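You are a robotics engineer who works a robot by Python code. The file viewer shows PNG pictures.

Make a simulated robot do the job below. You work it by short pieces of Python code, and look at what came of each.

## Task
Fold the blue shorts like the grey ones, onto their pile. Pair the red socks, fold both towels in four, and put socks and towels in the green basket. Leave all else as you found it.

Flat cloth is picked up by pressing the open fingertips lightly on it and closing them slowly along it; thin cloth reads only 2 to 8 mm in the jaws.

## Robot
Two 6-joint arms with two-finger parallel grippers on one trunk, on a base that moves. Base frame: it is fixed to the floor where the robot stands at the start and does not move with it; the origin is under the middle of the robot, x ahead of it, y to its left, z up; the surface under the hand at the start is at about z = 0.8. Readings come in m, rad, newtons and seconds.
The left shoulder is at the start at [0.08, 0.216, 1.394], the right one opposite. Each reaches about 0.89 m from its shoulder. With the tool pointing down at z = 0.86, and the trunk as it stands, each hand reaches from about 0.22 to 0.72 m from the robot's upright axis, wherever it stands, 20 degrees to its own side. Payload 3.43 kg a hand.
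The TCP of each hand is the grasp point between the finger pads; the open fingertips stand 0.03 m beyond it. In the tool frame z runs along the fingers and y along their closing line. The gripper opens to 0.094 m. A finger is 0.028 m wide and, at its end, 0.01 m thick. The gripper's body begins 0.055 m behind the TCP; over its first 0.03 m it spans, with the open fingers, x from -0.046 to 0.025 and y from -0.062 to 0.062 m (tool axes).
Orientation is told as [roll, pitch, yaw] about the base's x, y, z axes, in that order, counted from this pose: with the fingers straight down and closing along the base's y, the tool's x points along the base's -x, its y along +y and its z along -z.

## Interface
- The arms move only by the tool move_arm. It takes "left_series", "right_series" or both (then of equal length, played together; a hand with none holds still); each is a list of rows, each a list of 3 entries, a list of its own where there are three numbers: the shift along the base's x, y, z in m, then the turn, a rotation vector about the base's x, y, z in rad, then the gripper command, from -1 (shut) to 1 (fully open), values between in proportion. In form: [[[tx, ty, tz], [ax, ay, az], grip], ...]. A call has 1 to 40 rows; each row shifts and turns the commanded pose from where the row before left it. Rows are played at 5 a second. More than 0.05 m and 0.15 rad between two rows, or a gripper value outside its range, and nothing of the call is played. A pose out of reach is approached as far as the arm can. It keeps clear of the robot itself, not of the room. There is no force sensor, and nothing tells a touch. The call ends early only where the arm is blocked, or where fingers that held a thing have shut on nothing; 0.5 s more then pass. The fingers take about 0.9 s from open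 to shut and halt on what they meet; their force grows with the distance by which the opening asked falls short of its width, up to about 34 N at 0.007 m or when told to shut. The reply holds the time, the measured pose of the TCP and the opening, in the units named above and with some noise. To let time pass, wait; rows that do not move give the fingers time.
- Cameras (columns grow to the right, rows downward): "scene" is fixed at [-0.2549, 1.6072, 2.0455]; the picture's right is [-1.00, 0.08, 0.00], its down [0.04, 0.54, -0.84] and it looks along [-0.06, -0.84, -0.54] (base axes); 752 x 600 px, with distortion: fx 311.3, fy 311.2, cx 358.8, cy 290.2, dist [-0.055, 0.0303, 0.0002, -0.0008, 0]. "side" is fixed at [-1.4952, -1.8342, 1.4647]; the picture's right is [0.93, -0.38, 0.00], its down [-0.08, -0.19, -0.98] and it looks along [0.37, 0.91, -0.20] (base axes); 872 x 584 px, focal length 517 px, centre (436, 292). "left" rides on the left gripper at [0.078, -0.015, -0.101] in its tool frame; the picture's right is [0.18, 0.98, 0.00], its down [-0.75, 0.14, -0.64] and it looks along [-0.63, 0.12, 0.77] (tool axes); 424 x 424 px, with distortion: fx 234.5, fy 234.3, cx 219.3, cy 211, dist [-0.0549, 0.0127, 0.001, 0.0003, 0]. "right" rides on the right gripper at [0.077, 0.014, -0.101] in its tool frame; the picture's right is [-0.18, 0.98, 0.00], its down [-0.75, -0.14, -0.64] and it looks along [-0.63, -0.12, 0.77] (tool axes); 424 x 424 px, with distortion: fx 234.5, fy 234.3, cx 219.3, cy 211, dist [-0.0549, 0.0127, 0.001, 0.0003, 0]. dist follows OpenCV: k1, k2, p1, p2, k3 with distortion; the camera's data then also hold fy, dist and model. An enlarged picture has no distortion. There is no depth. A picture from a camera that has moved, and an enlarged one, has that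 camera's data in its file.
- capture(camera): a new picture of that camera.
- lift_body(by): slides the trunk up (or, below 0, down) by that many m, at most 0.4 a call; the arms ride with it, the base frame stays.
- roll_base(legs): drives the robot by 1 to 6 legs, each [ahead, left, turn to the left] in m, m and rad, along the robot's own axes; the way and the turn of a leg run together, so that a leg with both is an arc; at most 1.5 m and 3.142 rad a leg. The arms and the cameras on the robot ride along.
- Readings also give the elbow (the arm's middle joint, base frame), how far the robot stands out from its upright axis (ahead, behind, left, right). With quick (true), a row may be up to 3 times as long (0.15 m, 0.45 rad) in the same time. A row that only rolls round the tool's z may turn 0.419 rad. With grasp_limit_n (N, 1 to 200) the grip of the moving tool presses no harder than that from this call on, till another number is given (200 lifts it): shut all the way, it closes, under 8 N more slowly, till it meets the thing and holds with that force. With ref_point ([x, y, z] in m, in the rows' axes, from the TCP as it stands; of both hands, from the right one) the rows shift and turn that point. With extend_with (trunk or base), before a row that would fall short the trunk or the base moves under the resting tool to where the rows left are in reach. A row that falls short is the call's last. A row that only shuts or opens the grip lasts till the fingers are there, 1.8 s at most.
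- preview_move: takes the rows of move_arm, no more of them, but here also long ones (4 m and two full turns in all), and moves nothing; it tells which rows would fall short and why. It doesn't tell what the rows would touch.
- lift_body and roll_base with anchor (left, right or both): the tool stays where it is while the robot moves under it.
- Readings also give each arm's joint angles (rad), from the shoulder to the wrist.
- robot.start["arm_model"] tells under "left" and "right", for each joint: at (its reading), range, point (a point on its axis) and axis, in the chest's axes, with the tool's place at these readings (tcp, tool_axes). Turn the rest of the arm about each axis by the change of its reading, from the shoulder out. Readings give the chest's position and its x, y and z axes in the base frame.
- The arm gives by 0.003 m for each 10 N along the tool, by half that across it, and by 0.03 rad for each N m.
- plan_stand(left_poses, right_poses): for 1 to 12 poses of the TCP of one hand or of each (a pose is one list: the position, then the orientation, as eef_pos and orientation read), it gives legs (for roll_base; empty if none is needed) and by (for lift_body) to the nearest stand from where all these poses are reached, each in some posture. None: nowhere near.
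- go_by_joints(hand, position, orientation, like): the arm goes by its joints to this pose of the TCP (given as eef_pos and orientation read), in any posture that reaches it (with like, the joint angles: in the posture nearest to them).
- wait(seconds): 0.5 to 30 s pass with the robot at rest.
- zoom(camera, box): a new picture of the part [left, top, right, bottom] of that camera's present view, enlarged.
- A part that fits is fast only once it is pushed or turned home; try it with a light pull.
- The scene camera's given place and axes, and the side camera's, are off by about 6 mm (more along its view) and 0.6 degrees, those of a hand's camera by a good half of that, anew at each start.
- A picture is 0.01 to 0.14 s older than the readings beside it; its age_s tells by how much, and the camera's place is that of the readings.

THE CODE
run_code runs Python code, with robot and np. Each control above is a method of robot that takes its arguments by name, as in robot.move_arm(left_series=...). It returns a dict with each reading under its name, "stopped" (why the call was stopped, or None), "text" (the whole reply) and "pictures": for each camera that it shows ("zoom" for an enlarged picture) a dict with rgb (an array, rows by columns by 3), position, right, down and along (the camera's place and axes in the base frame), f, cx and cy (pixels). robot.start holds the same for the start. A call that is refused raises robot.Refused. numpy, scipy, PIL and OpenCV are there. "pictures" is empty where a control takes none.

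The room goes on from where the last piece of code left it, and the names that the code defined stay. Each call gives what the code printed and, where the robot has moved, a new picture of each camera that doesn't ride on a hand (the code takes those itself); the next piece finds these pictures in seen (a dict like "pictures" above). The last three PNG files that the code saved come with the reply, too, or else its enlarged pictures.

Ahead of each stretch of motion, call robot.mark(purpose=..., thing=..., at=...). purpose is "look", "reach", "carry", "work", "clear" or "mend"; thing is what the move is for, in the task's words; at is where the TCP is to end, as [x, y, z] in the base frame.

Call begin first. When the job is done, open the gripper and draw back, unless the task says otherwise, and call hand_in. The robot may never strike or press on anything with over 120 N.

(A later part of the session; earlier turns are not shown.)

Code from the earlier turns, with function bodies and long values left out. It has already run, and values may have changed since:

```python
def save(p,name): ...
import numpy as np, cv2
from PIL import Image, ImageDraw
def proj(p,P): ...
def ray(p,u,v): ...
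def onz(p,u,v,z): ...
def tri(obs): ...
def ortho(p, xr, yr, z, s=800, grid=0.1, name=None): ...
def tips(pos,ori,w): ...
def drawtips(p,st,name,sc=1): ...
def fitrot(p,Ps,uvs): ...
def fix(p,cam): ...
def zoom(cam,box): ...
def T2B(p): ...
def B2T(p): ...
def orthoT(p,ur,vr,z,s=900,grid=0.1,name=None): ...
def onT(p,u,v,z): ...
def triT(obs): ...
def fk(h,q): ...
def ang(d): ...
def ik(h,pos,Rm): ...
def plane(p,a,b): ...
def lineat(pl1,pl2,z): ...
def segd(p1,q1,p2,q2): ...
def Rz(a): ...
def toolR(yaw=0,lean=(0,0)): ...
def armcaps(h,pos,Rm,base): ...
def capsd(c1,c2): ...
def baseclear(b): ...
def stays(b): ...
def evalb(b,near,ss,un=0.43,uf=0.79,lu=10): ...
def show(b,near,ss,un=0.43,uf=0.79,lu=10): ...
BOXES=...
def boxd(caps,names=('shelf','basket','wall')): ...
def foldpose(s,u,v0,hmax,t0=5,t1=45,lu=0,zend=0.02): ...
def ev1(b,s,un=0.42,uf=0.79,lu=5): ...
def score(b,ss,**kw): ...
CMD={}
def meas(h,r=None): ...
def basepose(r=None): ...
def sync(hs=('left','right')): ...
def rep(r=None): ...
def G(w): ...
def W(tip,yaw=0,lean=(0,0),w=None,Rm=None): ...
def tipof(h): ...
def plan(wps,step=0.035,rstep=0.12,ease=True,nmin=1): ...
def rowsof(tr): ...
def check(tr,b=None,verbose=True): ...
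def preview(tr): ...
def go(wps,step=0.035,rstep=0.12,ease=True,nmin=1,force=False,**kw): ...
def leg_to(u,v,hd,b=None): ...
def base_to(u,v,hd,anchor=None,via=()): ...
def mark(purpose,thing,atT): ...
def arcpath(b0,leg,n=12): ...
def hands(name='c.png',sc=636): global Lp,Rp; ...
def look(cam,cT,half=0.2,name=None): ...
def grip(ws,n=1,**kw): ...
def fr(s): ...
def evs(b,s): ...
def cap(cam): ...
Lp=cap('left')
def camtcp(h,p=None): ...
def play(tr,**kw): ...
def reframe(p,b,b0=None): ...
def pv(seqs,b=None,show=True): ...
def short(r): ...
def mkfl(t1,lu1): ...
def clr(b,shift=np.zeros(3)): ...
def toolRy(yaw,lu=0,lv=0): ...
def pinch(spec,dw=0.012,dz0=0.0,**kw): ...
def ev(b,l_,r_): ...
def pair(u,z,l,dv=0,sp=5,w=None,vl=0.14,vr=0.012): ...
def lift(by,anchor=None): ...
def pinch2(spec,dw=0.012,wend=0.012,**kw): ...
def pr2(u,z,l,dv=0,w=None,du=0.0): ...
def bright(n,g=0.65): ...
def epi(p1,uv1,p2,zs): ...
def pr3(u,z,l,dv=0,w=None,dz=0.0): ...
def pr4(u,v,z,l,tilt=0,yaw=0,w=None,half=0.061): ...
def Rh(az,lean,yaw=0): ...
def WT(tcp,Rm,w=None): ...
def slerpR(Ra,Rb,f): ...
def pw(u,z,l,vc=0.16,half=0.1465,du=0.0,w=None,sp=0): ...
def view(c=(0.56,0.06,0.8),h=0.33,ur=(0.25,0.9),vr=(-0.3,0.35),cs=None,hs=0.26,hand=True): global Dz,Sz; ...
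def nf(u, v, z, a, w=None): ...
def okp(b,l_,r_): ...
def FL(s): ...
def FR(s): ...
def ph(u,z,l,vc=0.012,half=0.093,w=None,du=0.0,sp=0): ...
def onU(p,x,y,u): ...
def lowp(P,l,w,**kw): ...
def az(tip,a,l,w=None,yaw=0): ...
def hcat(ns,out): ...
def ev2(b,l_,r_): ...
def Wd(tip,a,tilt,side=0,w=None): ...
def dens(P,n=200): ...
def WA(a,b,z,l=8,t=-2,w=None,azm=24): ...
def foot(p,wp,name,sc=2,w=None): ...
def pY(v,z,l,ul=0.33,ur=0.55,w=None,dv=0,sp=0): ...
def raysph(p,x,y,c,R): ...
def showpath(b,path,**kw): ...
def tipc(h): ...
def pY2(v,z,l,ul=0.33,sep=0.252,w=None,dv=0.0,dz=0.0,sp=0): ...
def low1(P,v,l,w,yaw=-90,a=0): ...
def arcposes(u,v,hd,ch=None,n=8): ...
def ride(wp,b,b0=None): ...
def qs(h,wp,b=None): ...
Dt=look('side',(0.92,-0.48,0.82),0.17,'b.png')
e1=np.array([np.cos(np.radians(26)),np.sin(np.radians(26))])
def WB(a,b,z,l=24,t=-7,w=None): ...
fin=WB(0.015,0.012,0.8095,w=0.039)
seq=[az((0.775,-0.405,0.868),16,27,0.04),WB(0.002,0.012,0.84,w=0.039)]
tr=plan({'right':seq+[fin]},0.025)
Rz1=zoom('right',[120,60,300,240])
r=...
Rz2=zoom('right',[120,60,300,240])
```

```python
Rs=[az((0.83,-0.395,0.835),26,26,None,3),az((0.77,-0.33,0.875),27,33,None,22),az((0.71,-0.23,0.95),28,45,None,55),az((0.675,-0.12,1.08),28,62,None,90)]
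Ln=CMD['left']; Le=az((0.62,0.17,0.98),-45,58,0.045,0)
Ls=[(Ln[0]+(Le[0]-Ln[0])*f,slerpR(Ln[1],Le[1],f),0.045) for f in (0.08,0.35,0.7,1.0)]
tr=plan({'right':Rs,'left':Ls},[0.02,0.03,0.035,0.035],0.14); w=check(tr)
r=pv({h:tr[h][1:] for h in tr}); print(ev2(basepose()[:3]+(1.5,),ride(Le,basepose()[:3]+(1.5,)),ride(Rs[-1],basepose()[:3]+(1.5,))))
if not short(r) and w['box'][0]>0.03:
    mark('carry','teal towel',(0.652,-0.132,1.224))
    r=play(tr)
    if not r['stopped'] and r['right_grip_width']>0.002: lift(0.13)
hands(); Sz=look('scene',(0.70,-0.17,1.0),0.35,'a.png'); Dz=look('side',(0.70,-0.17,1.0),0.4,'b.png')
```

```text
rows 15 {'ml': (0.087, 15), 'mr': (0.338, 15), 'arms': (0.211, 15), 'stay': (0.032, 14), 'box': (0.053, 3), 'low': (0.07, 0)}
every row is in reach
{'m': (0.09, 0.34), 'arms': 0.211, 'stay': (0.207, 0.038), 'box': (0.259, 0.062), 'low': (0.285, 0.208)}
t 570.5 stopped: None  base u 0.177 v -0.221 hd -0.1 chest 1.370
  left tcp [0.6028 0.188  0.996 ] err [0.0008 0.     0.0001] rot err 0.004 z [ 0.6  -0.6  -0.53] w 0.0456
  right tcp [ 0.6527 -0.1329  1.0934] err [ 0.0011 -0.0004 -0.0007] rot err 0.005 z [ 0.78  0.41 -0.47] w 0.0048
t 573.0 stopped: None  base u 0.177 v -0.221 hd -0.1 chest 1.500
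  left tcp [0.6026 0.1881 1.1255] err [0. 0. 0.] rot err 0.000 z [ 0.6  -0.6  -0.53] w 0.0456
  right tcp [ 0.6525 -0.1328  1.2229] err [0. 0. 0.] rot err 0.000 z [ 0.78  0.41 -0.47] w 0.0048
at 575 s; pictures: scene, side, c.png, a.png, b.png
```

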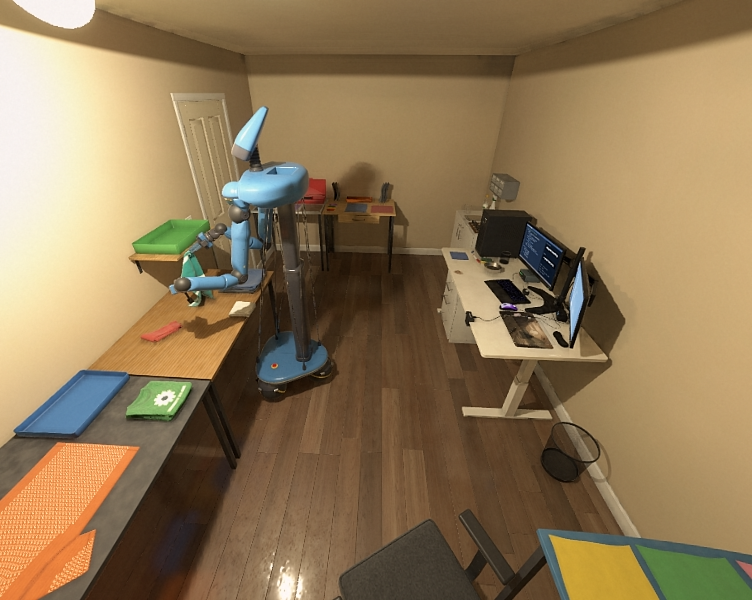

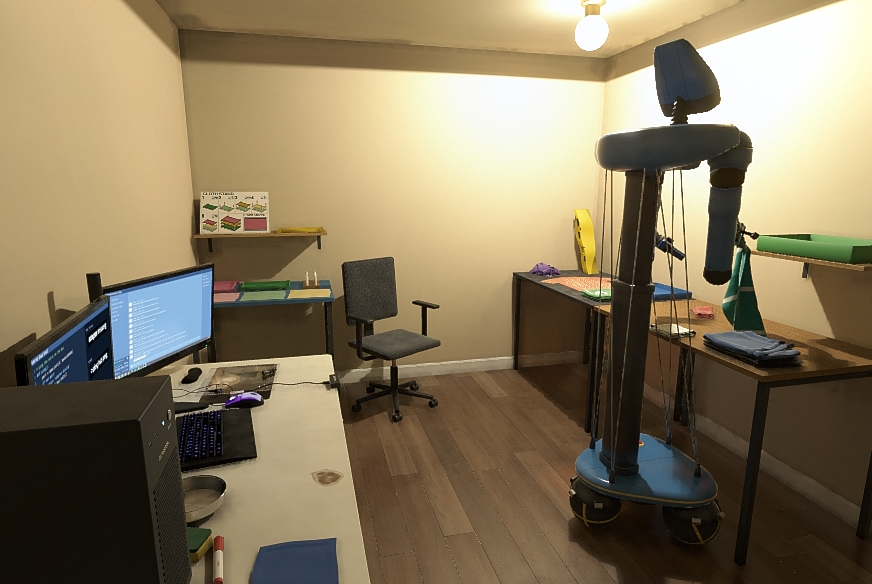

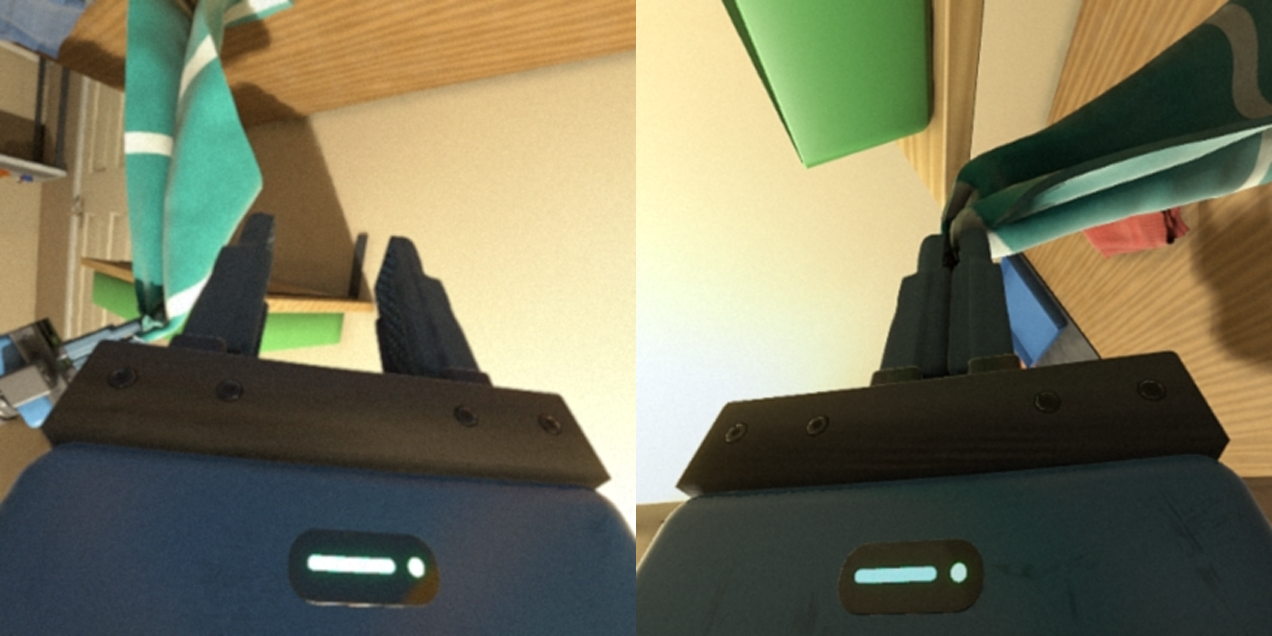

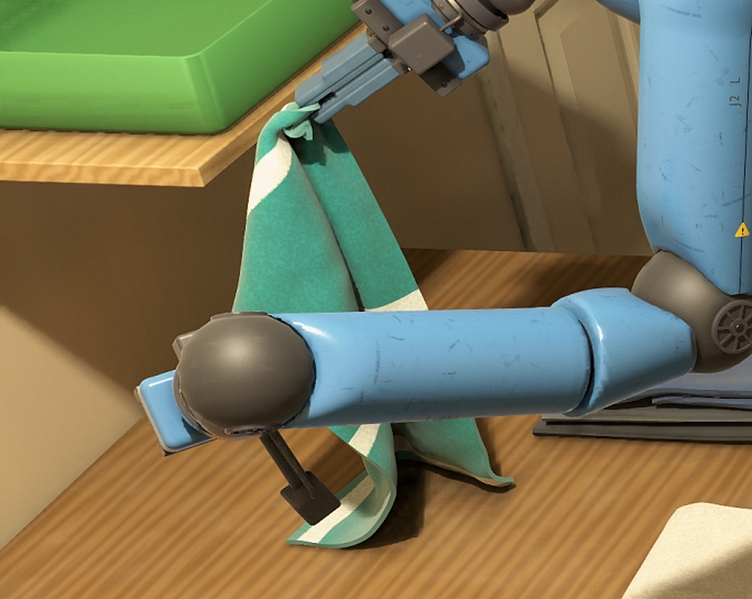

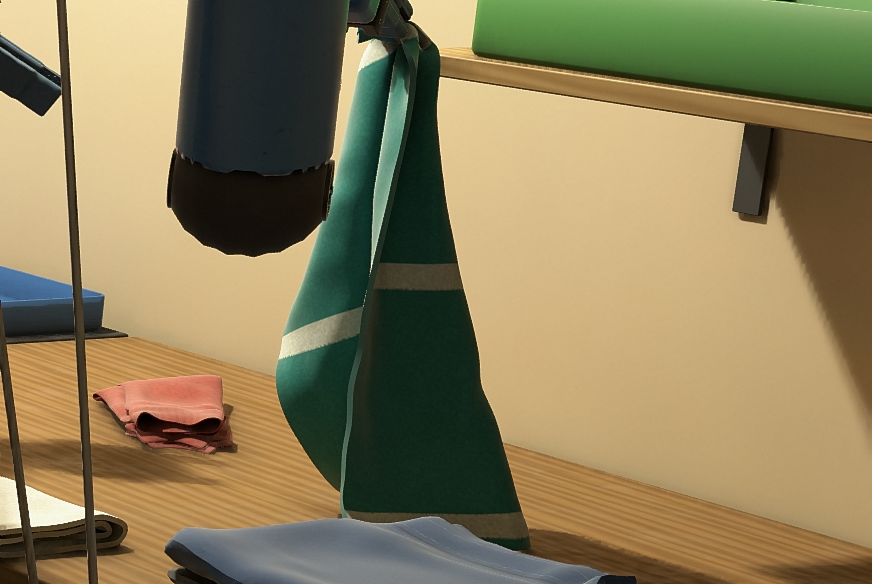

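```python
tp=tipc('right'); print(tp)
print('bottom1',onT(Sz,290,542,0.803),'bottom2',onT(Sz,513,483,0.806))
print('kink',triT([(Lp,260/1.5,190/1.5),(Dz,482,385)]),triT([(Lp,260/1.5,190/1.5),(Dz,460,270)]))
print('mid stripe near',triT([(Lp,126/1.5,142/1.5),(Sz,422,298)]),triT([(Dz,376,276),(Sz,422,298)]))
print('mid stripe far',triT([(Lp,215/1.5,45/1.5),(Dz,280,350)]),triT([(Sz,368,440),(Dz,280,350)]))
Lz1=zoom('left',[20,0,260,240]); Image.fromarray(cv2.resize(Lz1['rgb'],(848,848),interpolation=cv2.INTER_CUBIC)).save('a.png')
look('scene',tp,0.07,'b.png'); look('side',tp-[0,0,0.03],0.1,'c.png'); bright('c.png',0.6)
```

```text
[ 0.6759 -0.1205  1.2087]
bottom1 [ 0.793  -0.0856  0.803 ] bottom2 [ 0.6377 -0.1814  0.806 ]
kink (array([ 0.8106, -0.1343,  0.9639]), array([0.0548, 0.0548])) (array([ 0.7963, -0.1018,  1.0123]), array([0.0126, 0.0126]))
mid stripe near (array([ 0.6577, -0.1636,  1.0078]), array([0.0004, 0.0004])) (array([ 0.6532, -0.1569,  1.0123]), array([0.0006, 0.0006]))
mid stripe far (array([ 0.6804, -0.0441,  0.9276]), array([0.0004, 0.0004])) (array([ 0.6702, -0.0557,  0.932 ]), array([0.0019, 0.0019]))
at 575 s; pictures: a.png, b.png, c.png
```

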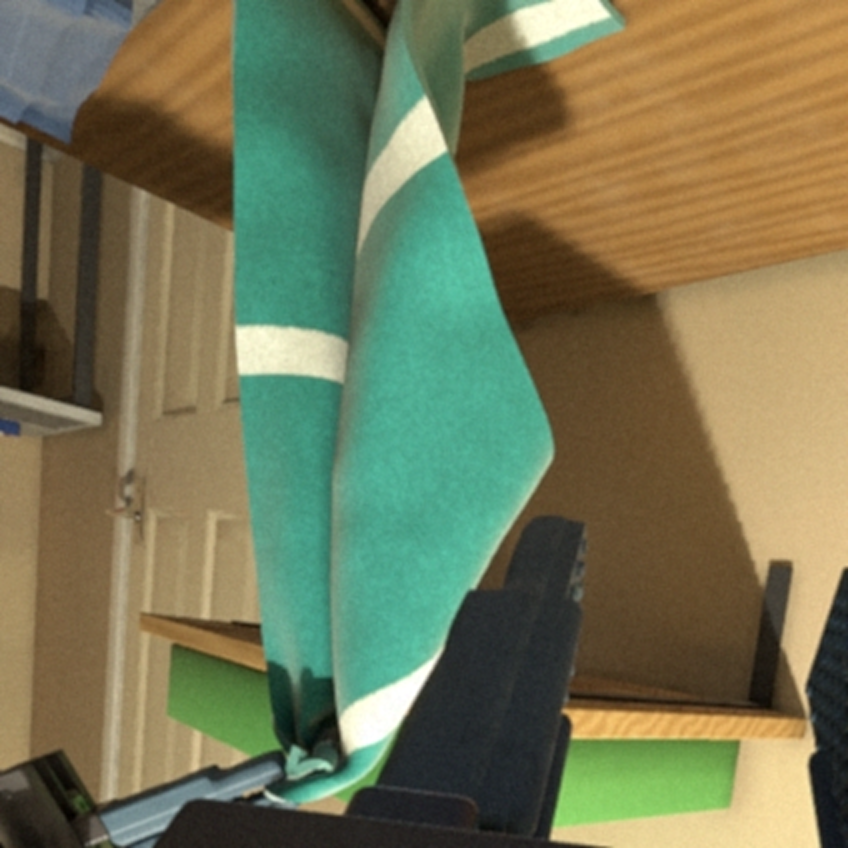

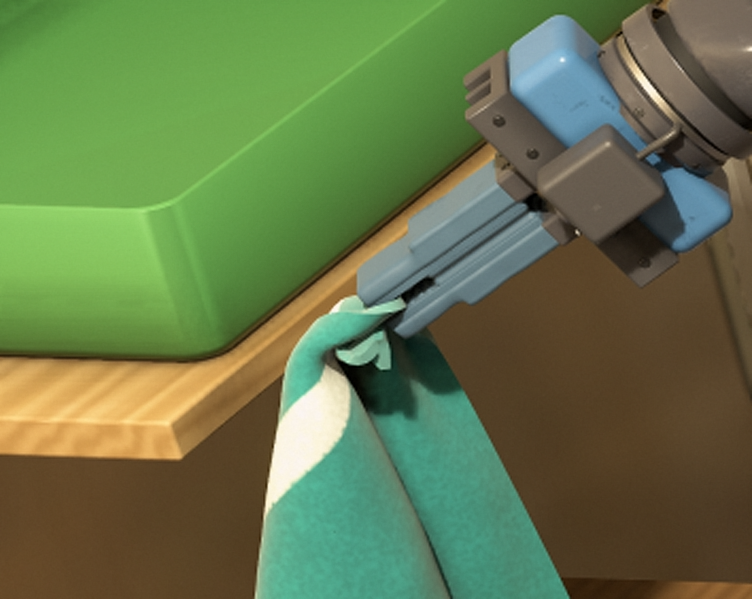

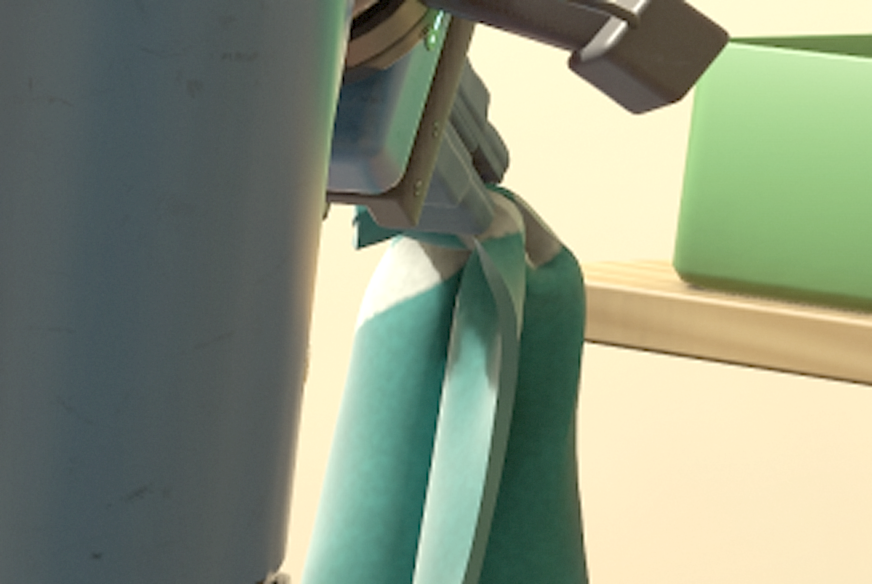

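```python
BOXES['white']=((0.32,0.475),(-0.15,0.01),(0.8,0.84))
Rs=[az((0.66,-0.10,1.29),28,72,None,90),az((0.655,-0.09,1.385),28,83,None,90)]
tr=plan({'right':Rs},0.03,0.12); w=check(tr); r=pv({'right':tr['right'][1:]})
for b in arcposes(0.13,-0.31,62,n=6): print(np.round(b,2),round(baseclear(b),3),ride(Rs[-1],b)[0].round(2))
if not short(r):
    mark('carry','teal towel',(0.23,0.14,1.39))
    r=play(tr)
hands(); Sz=look('scene',(0.655,-0.09,1.12),0.38,'a.png'); Dz=look('side',(0.655,-0.09,1.12),0.42,'b.png')
```

```text
rows 7 {'ml': (0.089, 0), 'mr': (0.165, 7), 'arms': (0.164, 7), 'stay': (0.037, 2), 'box': (0.061, 0), 'low': (0.282, 0)}
every row is in reach
[ 0.18 -0.22 -0.    1.5 ] 0.028 [ 0.63 -0.1   1.39]
[ 0.16 -0.23  0.18  1.5 ] 0.053 [ 0.59 -0.04  1.39]
[ 0.15 -0.24  0.36  1.5 ] 0.058 [0.53 0.03 1.39]
[ 0.14 -0.26  0.54  1.5 ] 0.052 [0.47 0.07 1.39]
[ 0.13 -0.28  0.72  1.5 ] 0.049 [0.4  0.11 1.39]
[ 0.13 -0.29  0.9   1.5 ] 0.048 [0.32 0.13 1.39]
[ 0.13 -0.31  1.08  1.5 ] 0.049 [0.24 0.14 1.39]
t 576.3 stopped: None  base u 0.177 v -0.221 hd -0.1 chest 1.500
  left tcp [0.6032 0.1882 1.1256] err [0.0006 0.0001 0.0001] rot err 0.001 z [ 0.6  -0.6  -0.53] w 0.0456
  right tcp [ 0.6288 -0.1038  1.3895] err [0.0001 0.0002 0.0008] rot err 0.006 z [ 0.87  0.47 -0.12] w 0.0044
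at 579 s; pictures: scene, side, c.png, a.png, b.png
```

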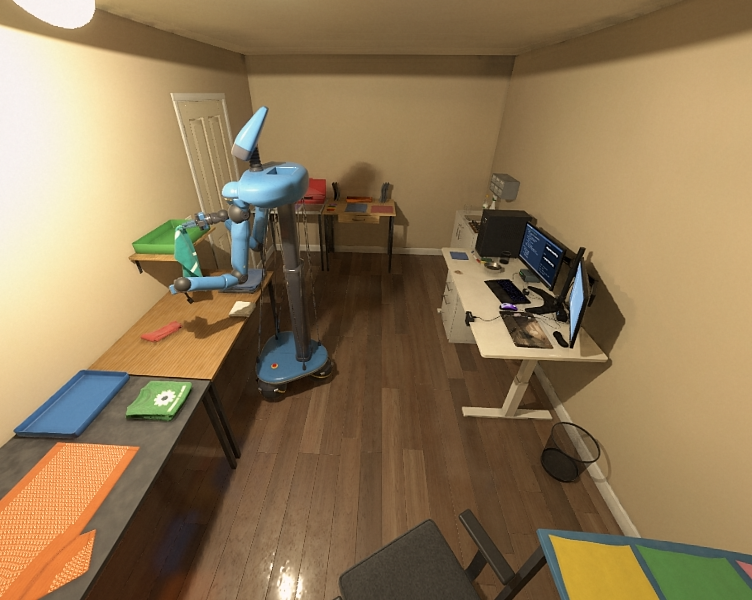

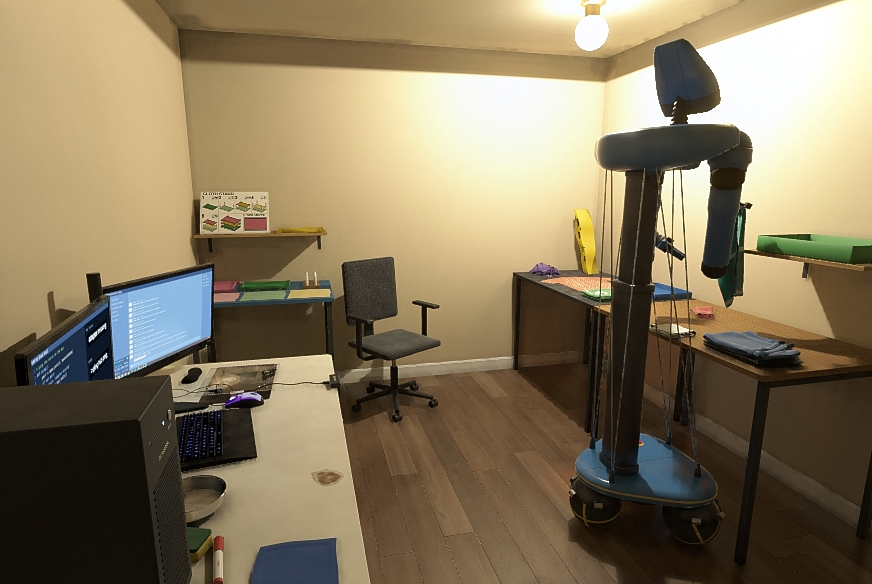

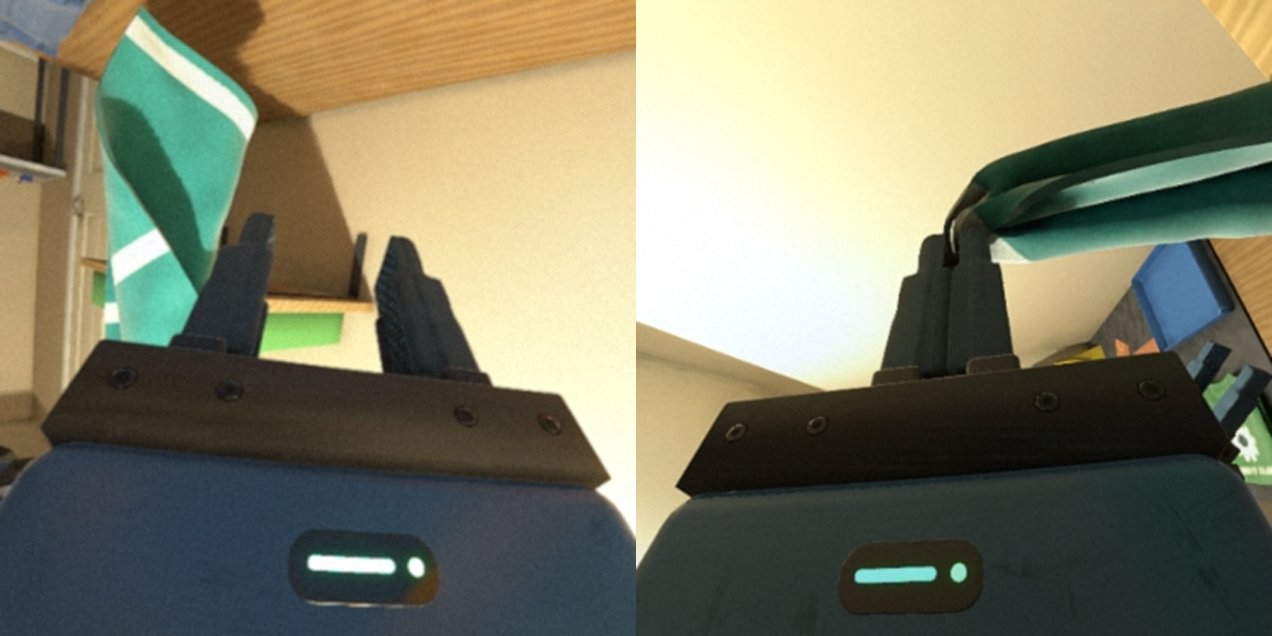

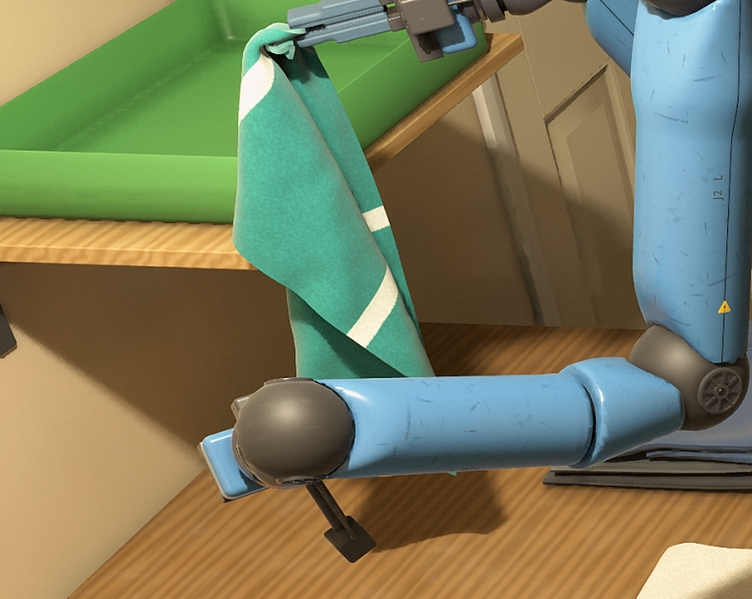

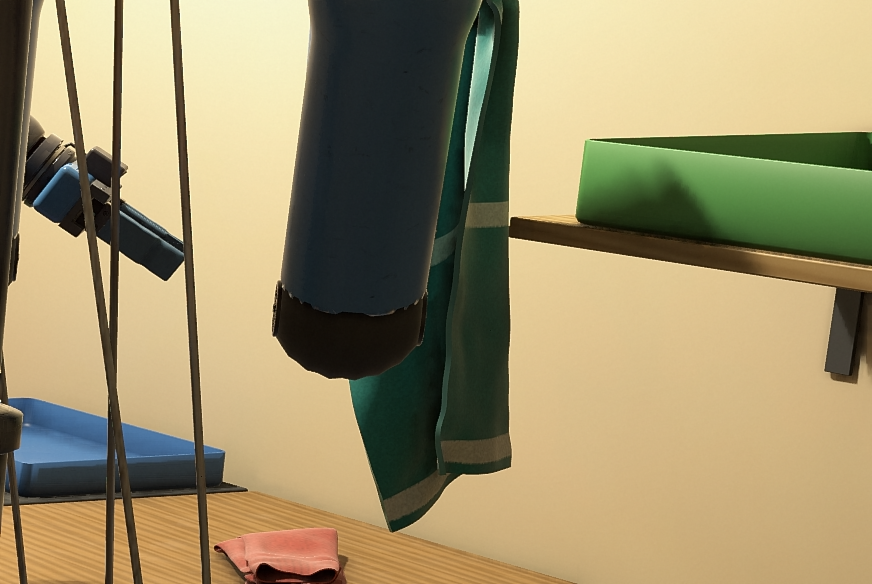

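```python
print('C',triT([(Lp,143/1.5,8/1.5),(Dz,391,532)]))
r=base_to(0.13,-0.31,61)
tp=tipc('right'); print(tp)
hands(); Sz=look('scene',tp-[0,0,0.25],0.36,'a.png'); Dz=look('side',tp-[0,0,0.25],0.42,'b.png')
```

```text
C (array([ 0.6356, -0.089 ,  0.9126]), array([0.0032, 0.0032]))
t 585.8 stopped: None  base u 0.130 v -0.311 hd 62.4 chest 1.500
  left tcp [-0.0321  0.2589  1.1256] err [0. 0. 0.] rot err 0.000 z [ 0.81  0.26 -0.53] w 0.0456
  right tcp [0.2385 0.1459 1.3887] err [0. 0. 0.] rot err 0.000 z [-0.01  0.99 -0.12] w 0.0040
[0.2382 0.1757 1.3852]
at 589 s; pictures: scene, side, c.png, a.png, b.png
```

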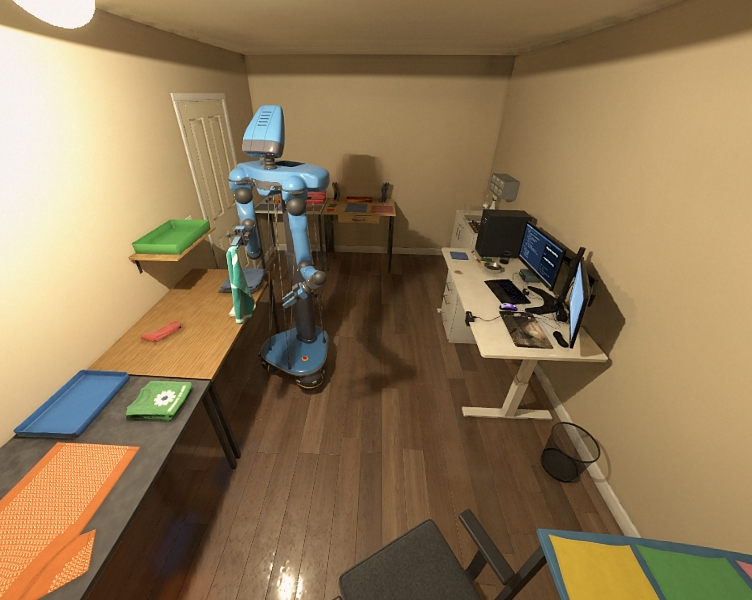

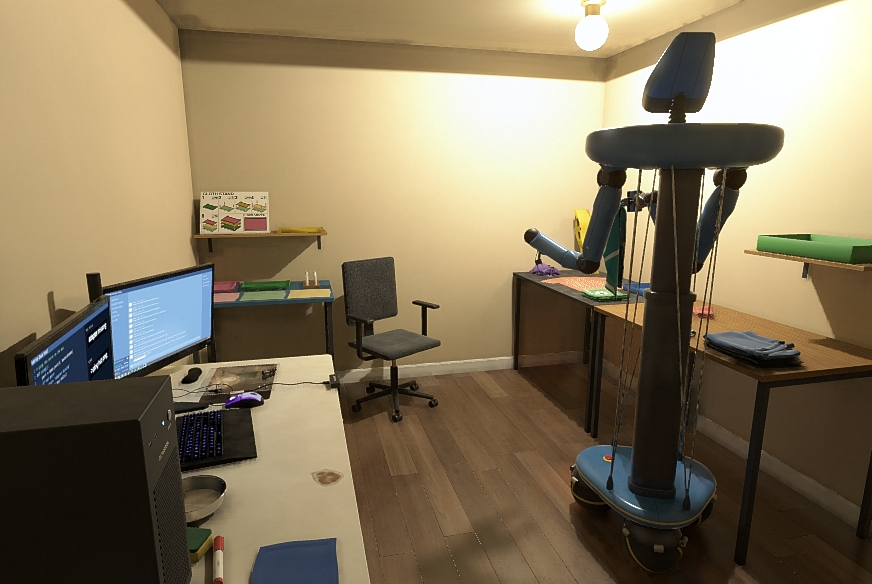

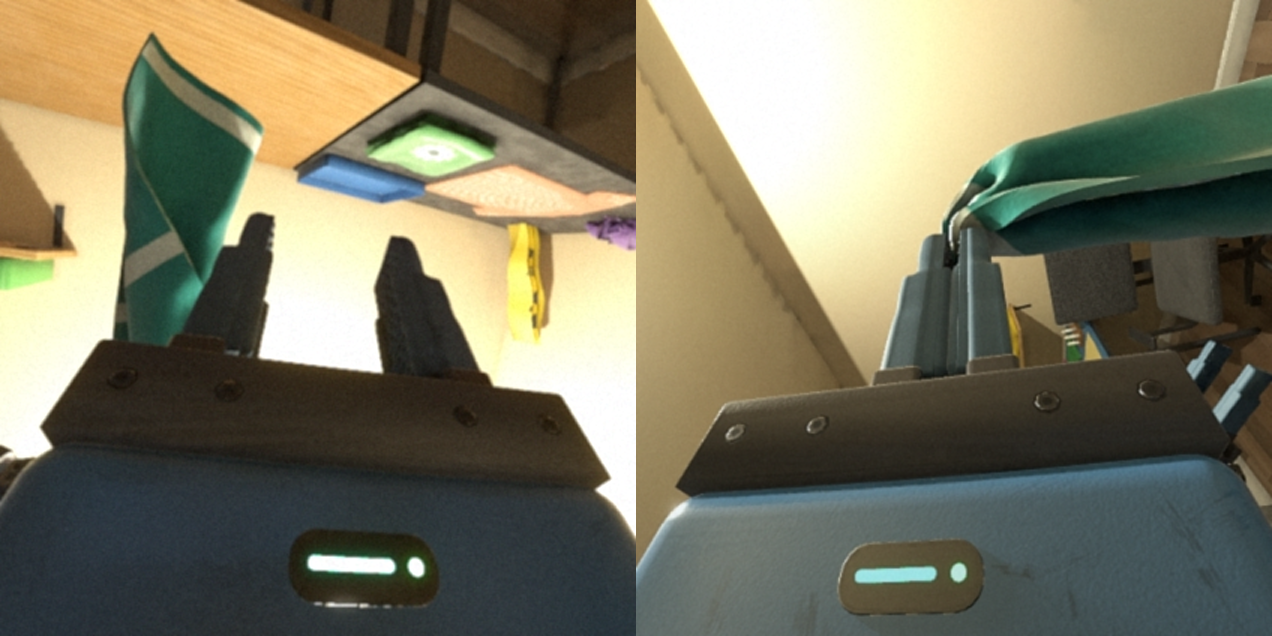

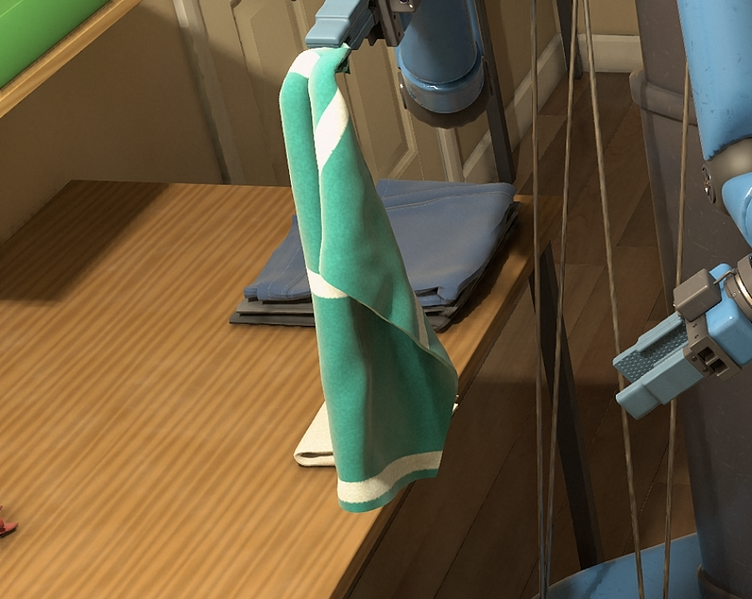

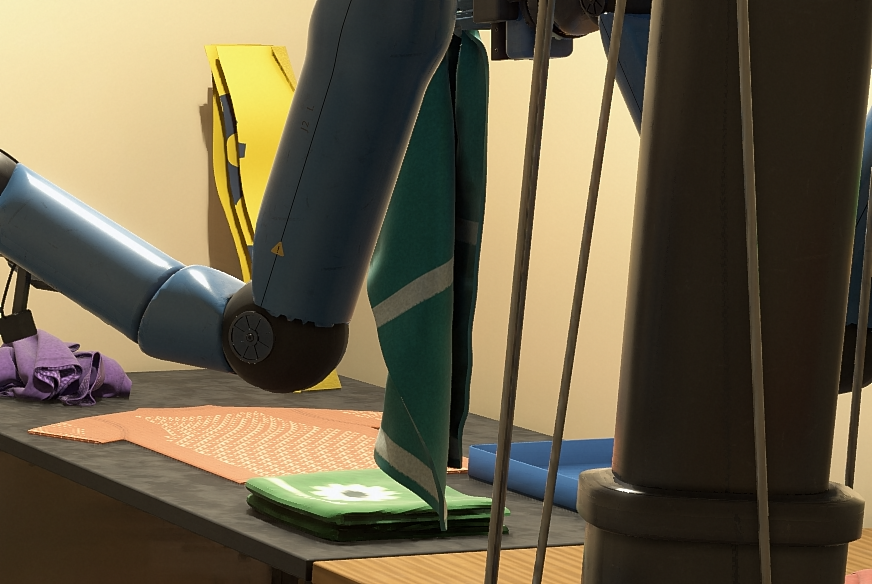

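```python
Dold=look('side',(0.655,-0.09,1.12),0.42)
def camride(p,bo,bn):
    q=dict(p); Rr=Rz(bn[2]-bo[2])
    q['position']=T2B(Rr@(B2T(p['position'])-[bo[0],bo[1],0])+[bn[0],bn[1],0])
    for k in ('right','down','along'): q[k]=T2B(Rr@B2T(p[k]))
    return q
Do=camride(Dold,(0.177,-0.221,np.radians(-0.1)),basepose())
print('C',triT([(Lp,152/1.5,33/1.5),(Dz,445,531)]),triT([(Do,391,532),(Dz,445,531)]),triT([(Lp,152/1.5,33/1.5),(Sz,437,476)]))
print('D',triT([(Do,443,474),(Dz,461,467)]),triT([(Do,443,474),(Dz,449,467)]))
print('bottom fold',triT([(Lp,263/1.5,126/1.5),(Sz,345,510)]),triT([(Lp,263/1.5,126/1.5),(Dz,375,457)]))
print('mid stripe end',triT([(Lp,175/1.5,240/1.5),(Dz,376,315)]))
print('long edge',triT([(Lp,125/1.5,100/1.5),(Dz,438,470)]),triT([(Lp,125/1.5,100/1.5),(Sz,457,405)]))
D2=look('side',(0.22,0.15,0.98),0.16,'a.png'); bright('a.png',0.55)
Lz1=zoom('left',[50,0,220,170]); Image.fromarray(cv2.resize(Lz1['rgb'],(848,848),interpolation=cv2.INTER_CUBIC)).save('b.png'); bright('b.png',0.7)
S2=look('scene',(0.22,0.16,1.0),0.16,'c.png'); bright('c.png',0.7)
```

```text
C (array([0.2557, 0.1625, 0.9144]), array([0.0009, 0.0009])) (array([0.2352, 0.1319, 0.9218]), array([0.001, 0.001])) (array([0.2273, 0.1664, 0.9259]), array([0.0015, 0.0015]))
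D (array([0.2625, 0.1543, 0.9741]), array([0.0023, 0.0023])) (array([0.2586, 0.1668, 0.9718]), array([0.0024, 0.0024]))
bottom fold (array([0.2644, 0.2795, 0.9677]), array([0.003, 0.003])) (array([0.2552, 0.2797, 0.9652]), array([0.0028, 0.0028]))
mid stripe end (array([0.1972, 0.2054, 1.1092]), array([0.0024, 0.0024]))
long edge (array([0.2365, 0.1487, 0.9814]), array([0.0057, 0.0057])) (array([0.1972, 0.1545, 1.0013]), array([0.0011, 0.0011]))
at 595 s; pictures: a.png, b.png, c.png
```

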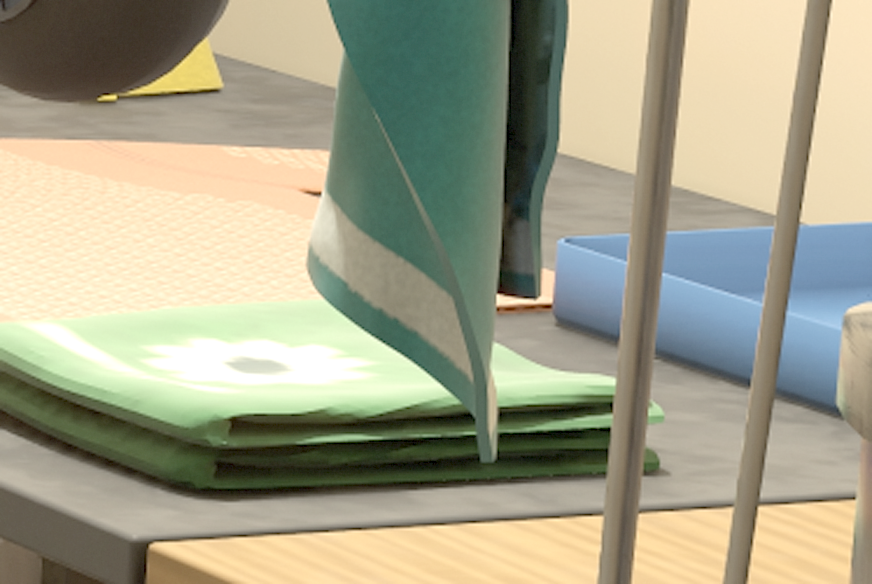

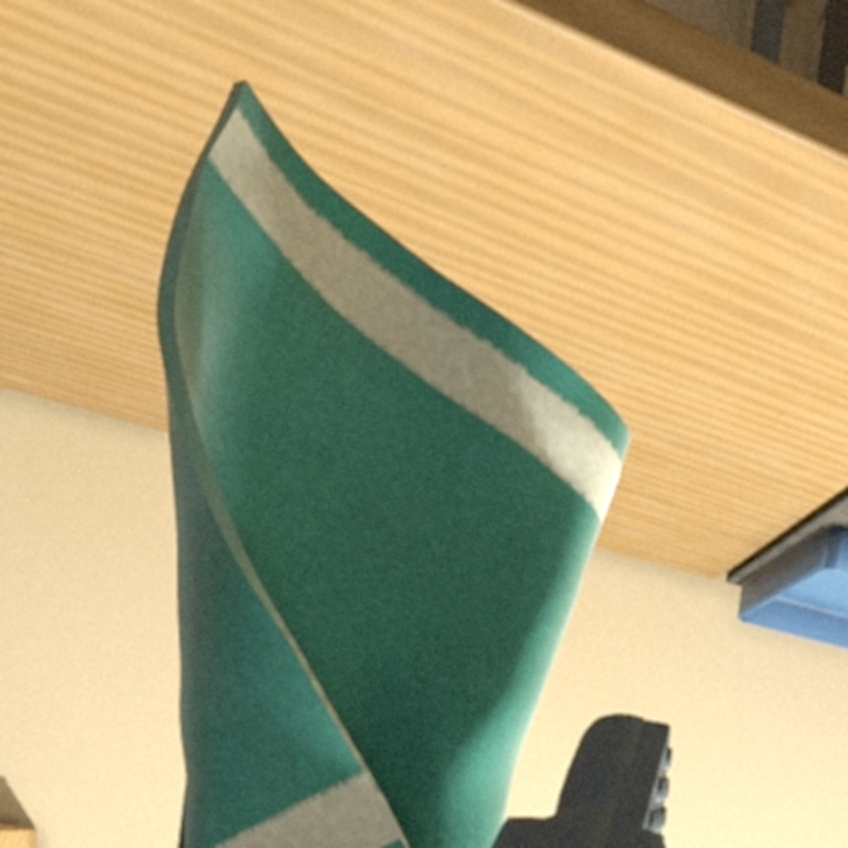

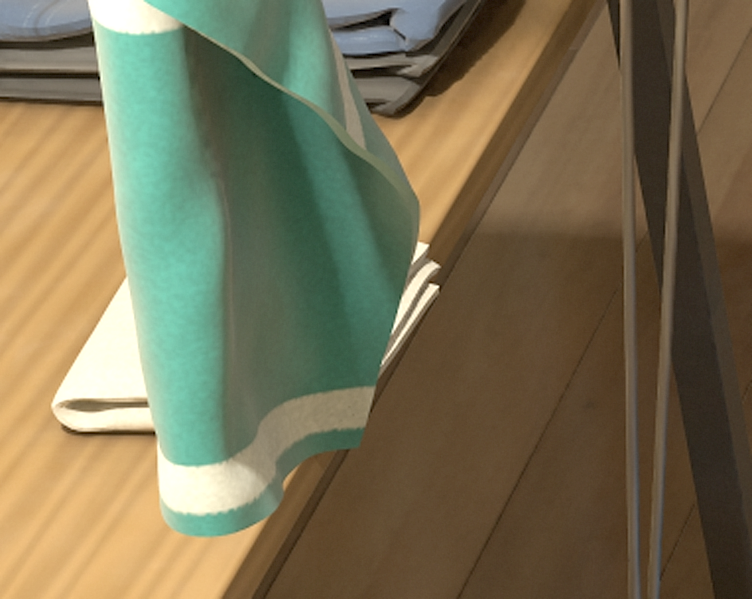

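```python
Re=az((0.335,0.295,1.385),68,83,None,90); Rn=CMD['right']
Rs=[(Rn[0]+(Re[0]-Rn[0])*f,slerpR(Rn[1],Re[1],f),None) for f in (0.5,1.0)]
Ls=[az((0.12,0.19,1.04),38,72,0.04,0),az((0.275,0.165,0.99),55,85,0.035,0)]
tr=plan({'left':Ls,'right':Rs},0.03,0.12); w=check(tr); r=pv({h:tr[h][1:] for h in tr})
print(ev2(basepose(),Ls[-1],Rs[-1]),qs('left',Ls[-1]))
if not short(r) and w['arms'][0]>0.03:
    mark('reach','teal towel',(0.33,0.26,0.99))
    r=play(tr)
hands(); Sz=look('scene',(0.33,0.27,1.02),0.2,'a.png'); Dz=look('side',(0.33,0.27,1.02),0.2,'b.png')
```

```text
rows 13 {'ml': (0.01, 11), 'mr': (0.166, 0), 'arms': (0.164, 13), 'stay': (0.052, 0), 'box': (0.36, 0), 'low': (0.162, 13)}
left hand would fall short: row 4, 5, 6, 7, 8, 9, 10, 11, 12, 13 (row 4: the arm would meet the robot's body; short by 0.007 m and 0.017 rad; another posture of the arm reaches the last pose; with extend_with the robot looks for a place from which the rows are in reach)
{'m': (0.73, 0.61), 'arms': 0.164, 'stay': (0.124, 0.076), 'box': (0.492, 0.368), 'low': (0.162, 0.279)} (array([-0.49, -0.35,  1.59,  2.13,  0.42, -2.2 ]), 0.73, 0.529)
at 595 s; pictures: scene, side, c.png, a.png, b.png
```

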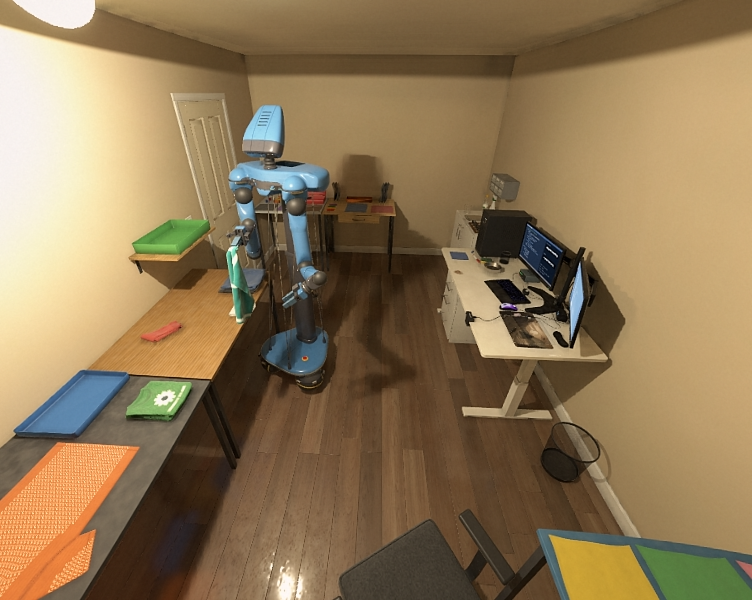

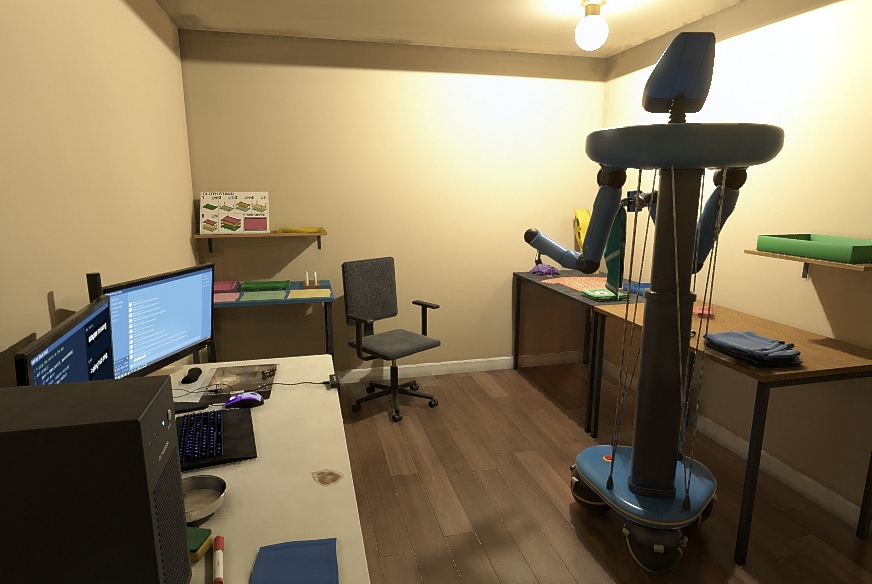

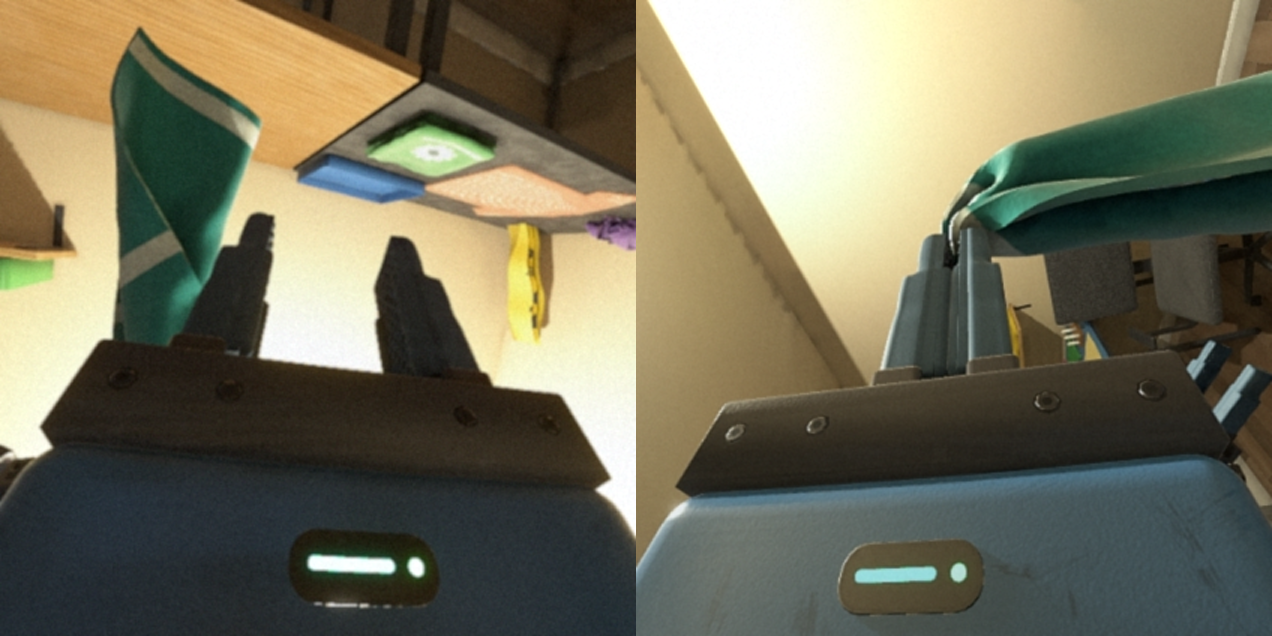

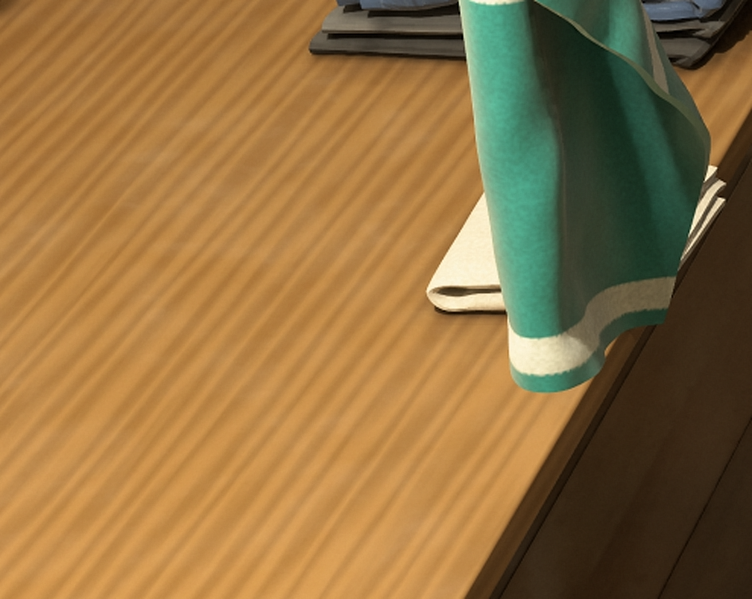

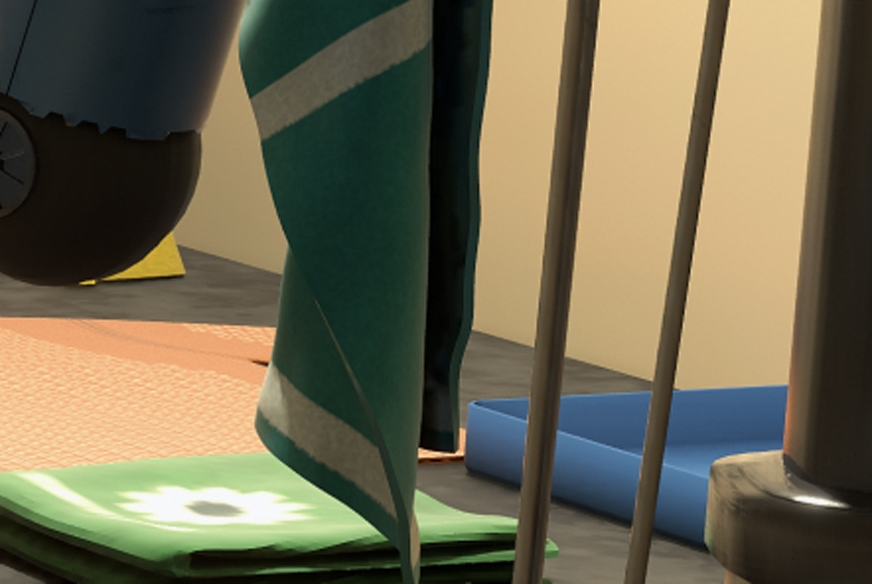

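```python
Re=az((0.44,0.28,1.42),42,86,None,90); Rn=CMD['right']
Rs=[(Rn[0]+(Re[0]-Rn[0])*f,slerpR(Rn[1],Re[1],f),None) for f in (0.5,1.0)]
Ls=[az((0.17,0.26,1.065),22,72,0.04,0),az((0.35,0.21,1.025),26,86,0.035,0)]
tr=plan({'left':Ls,'right':Rs},0.03,0.1); w=check(tr); r=pv({h:tr[h][1:] for h in tr})
print(ev2(basepose(),Ls[-1],Rs[-1]),qs('left',Ls[-1]),qs('right',Rs[-1]))
if not short(r) and w['arms'][0]>0.03:
    mark('reach','teal towel',(0.44,0.25,1.02))
    r=play(tr)
    hands(); Sz=look('scene',(0.42,0.25,1.05),0.2,'a.png'); Dz=look('side',(0.42,0.25,1.05),0.2,'b.png')
```

```text
rows 14 {'ml': (0.1, 0), 'mr': (0.166, 0), 'arms': (0.169, 0), 'stay': (0.052, 0), 'box': (0.36, 0), 'low': (0.17, 14)}
every row is in reach
{'m': (1.03, 0.72), 'arms': 0.19, 'stay': (0.147, 0.08), 'box': (0.483, 0.368), 'low': (0.17, 0.316)} (array([-0.1 , -0.13,  1.51, -1.74,  0.54,  1.81]), 1.03, 0.546) (array([ 0.68,  0.6 ,  1.82, -1.11,  1.28, -0.94]), 0.72, 0.477)
t 598.4 stopped: None  base u 0.130 v -0.311 hd 62.4 chest 1.500
  left tcp [0.3224 0.1962 1.0272] err [-0.0007 -0.0007  0.0001] rot err 0.001 z [ 0.9   0.44 -0.07] w 0.0356
  right tcp [0.4168 0.2595 1.423 ] err [-0.0009 -0.0004  0.0009] rot err 0.006 z [ 0.74  0.67 -0.07] w 0.0040
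at 602 s; pictures: scene, side, c.png, a.png, b.png
```

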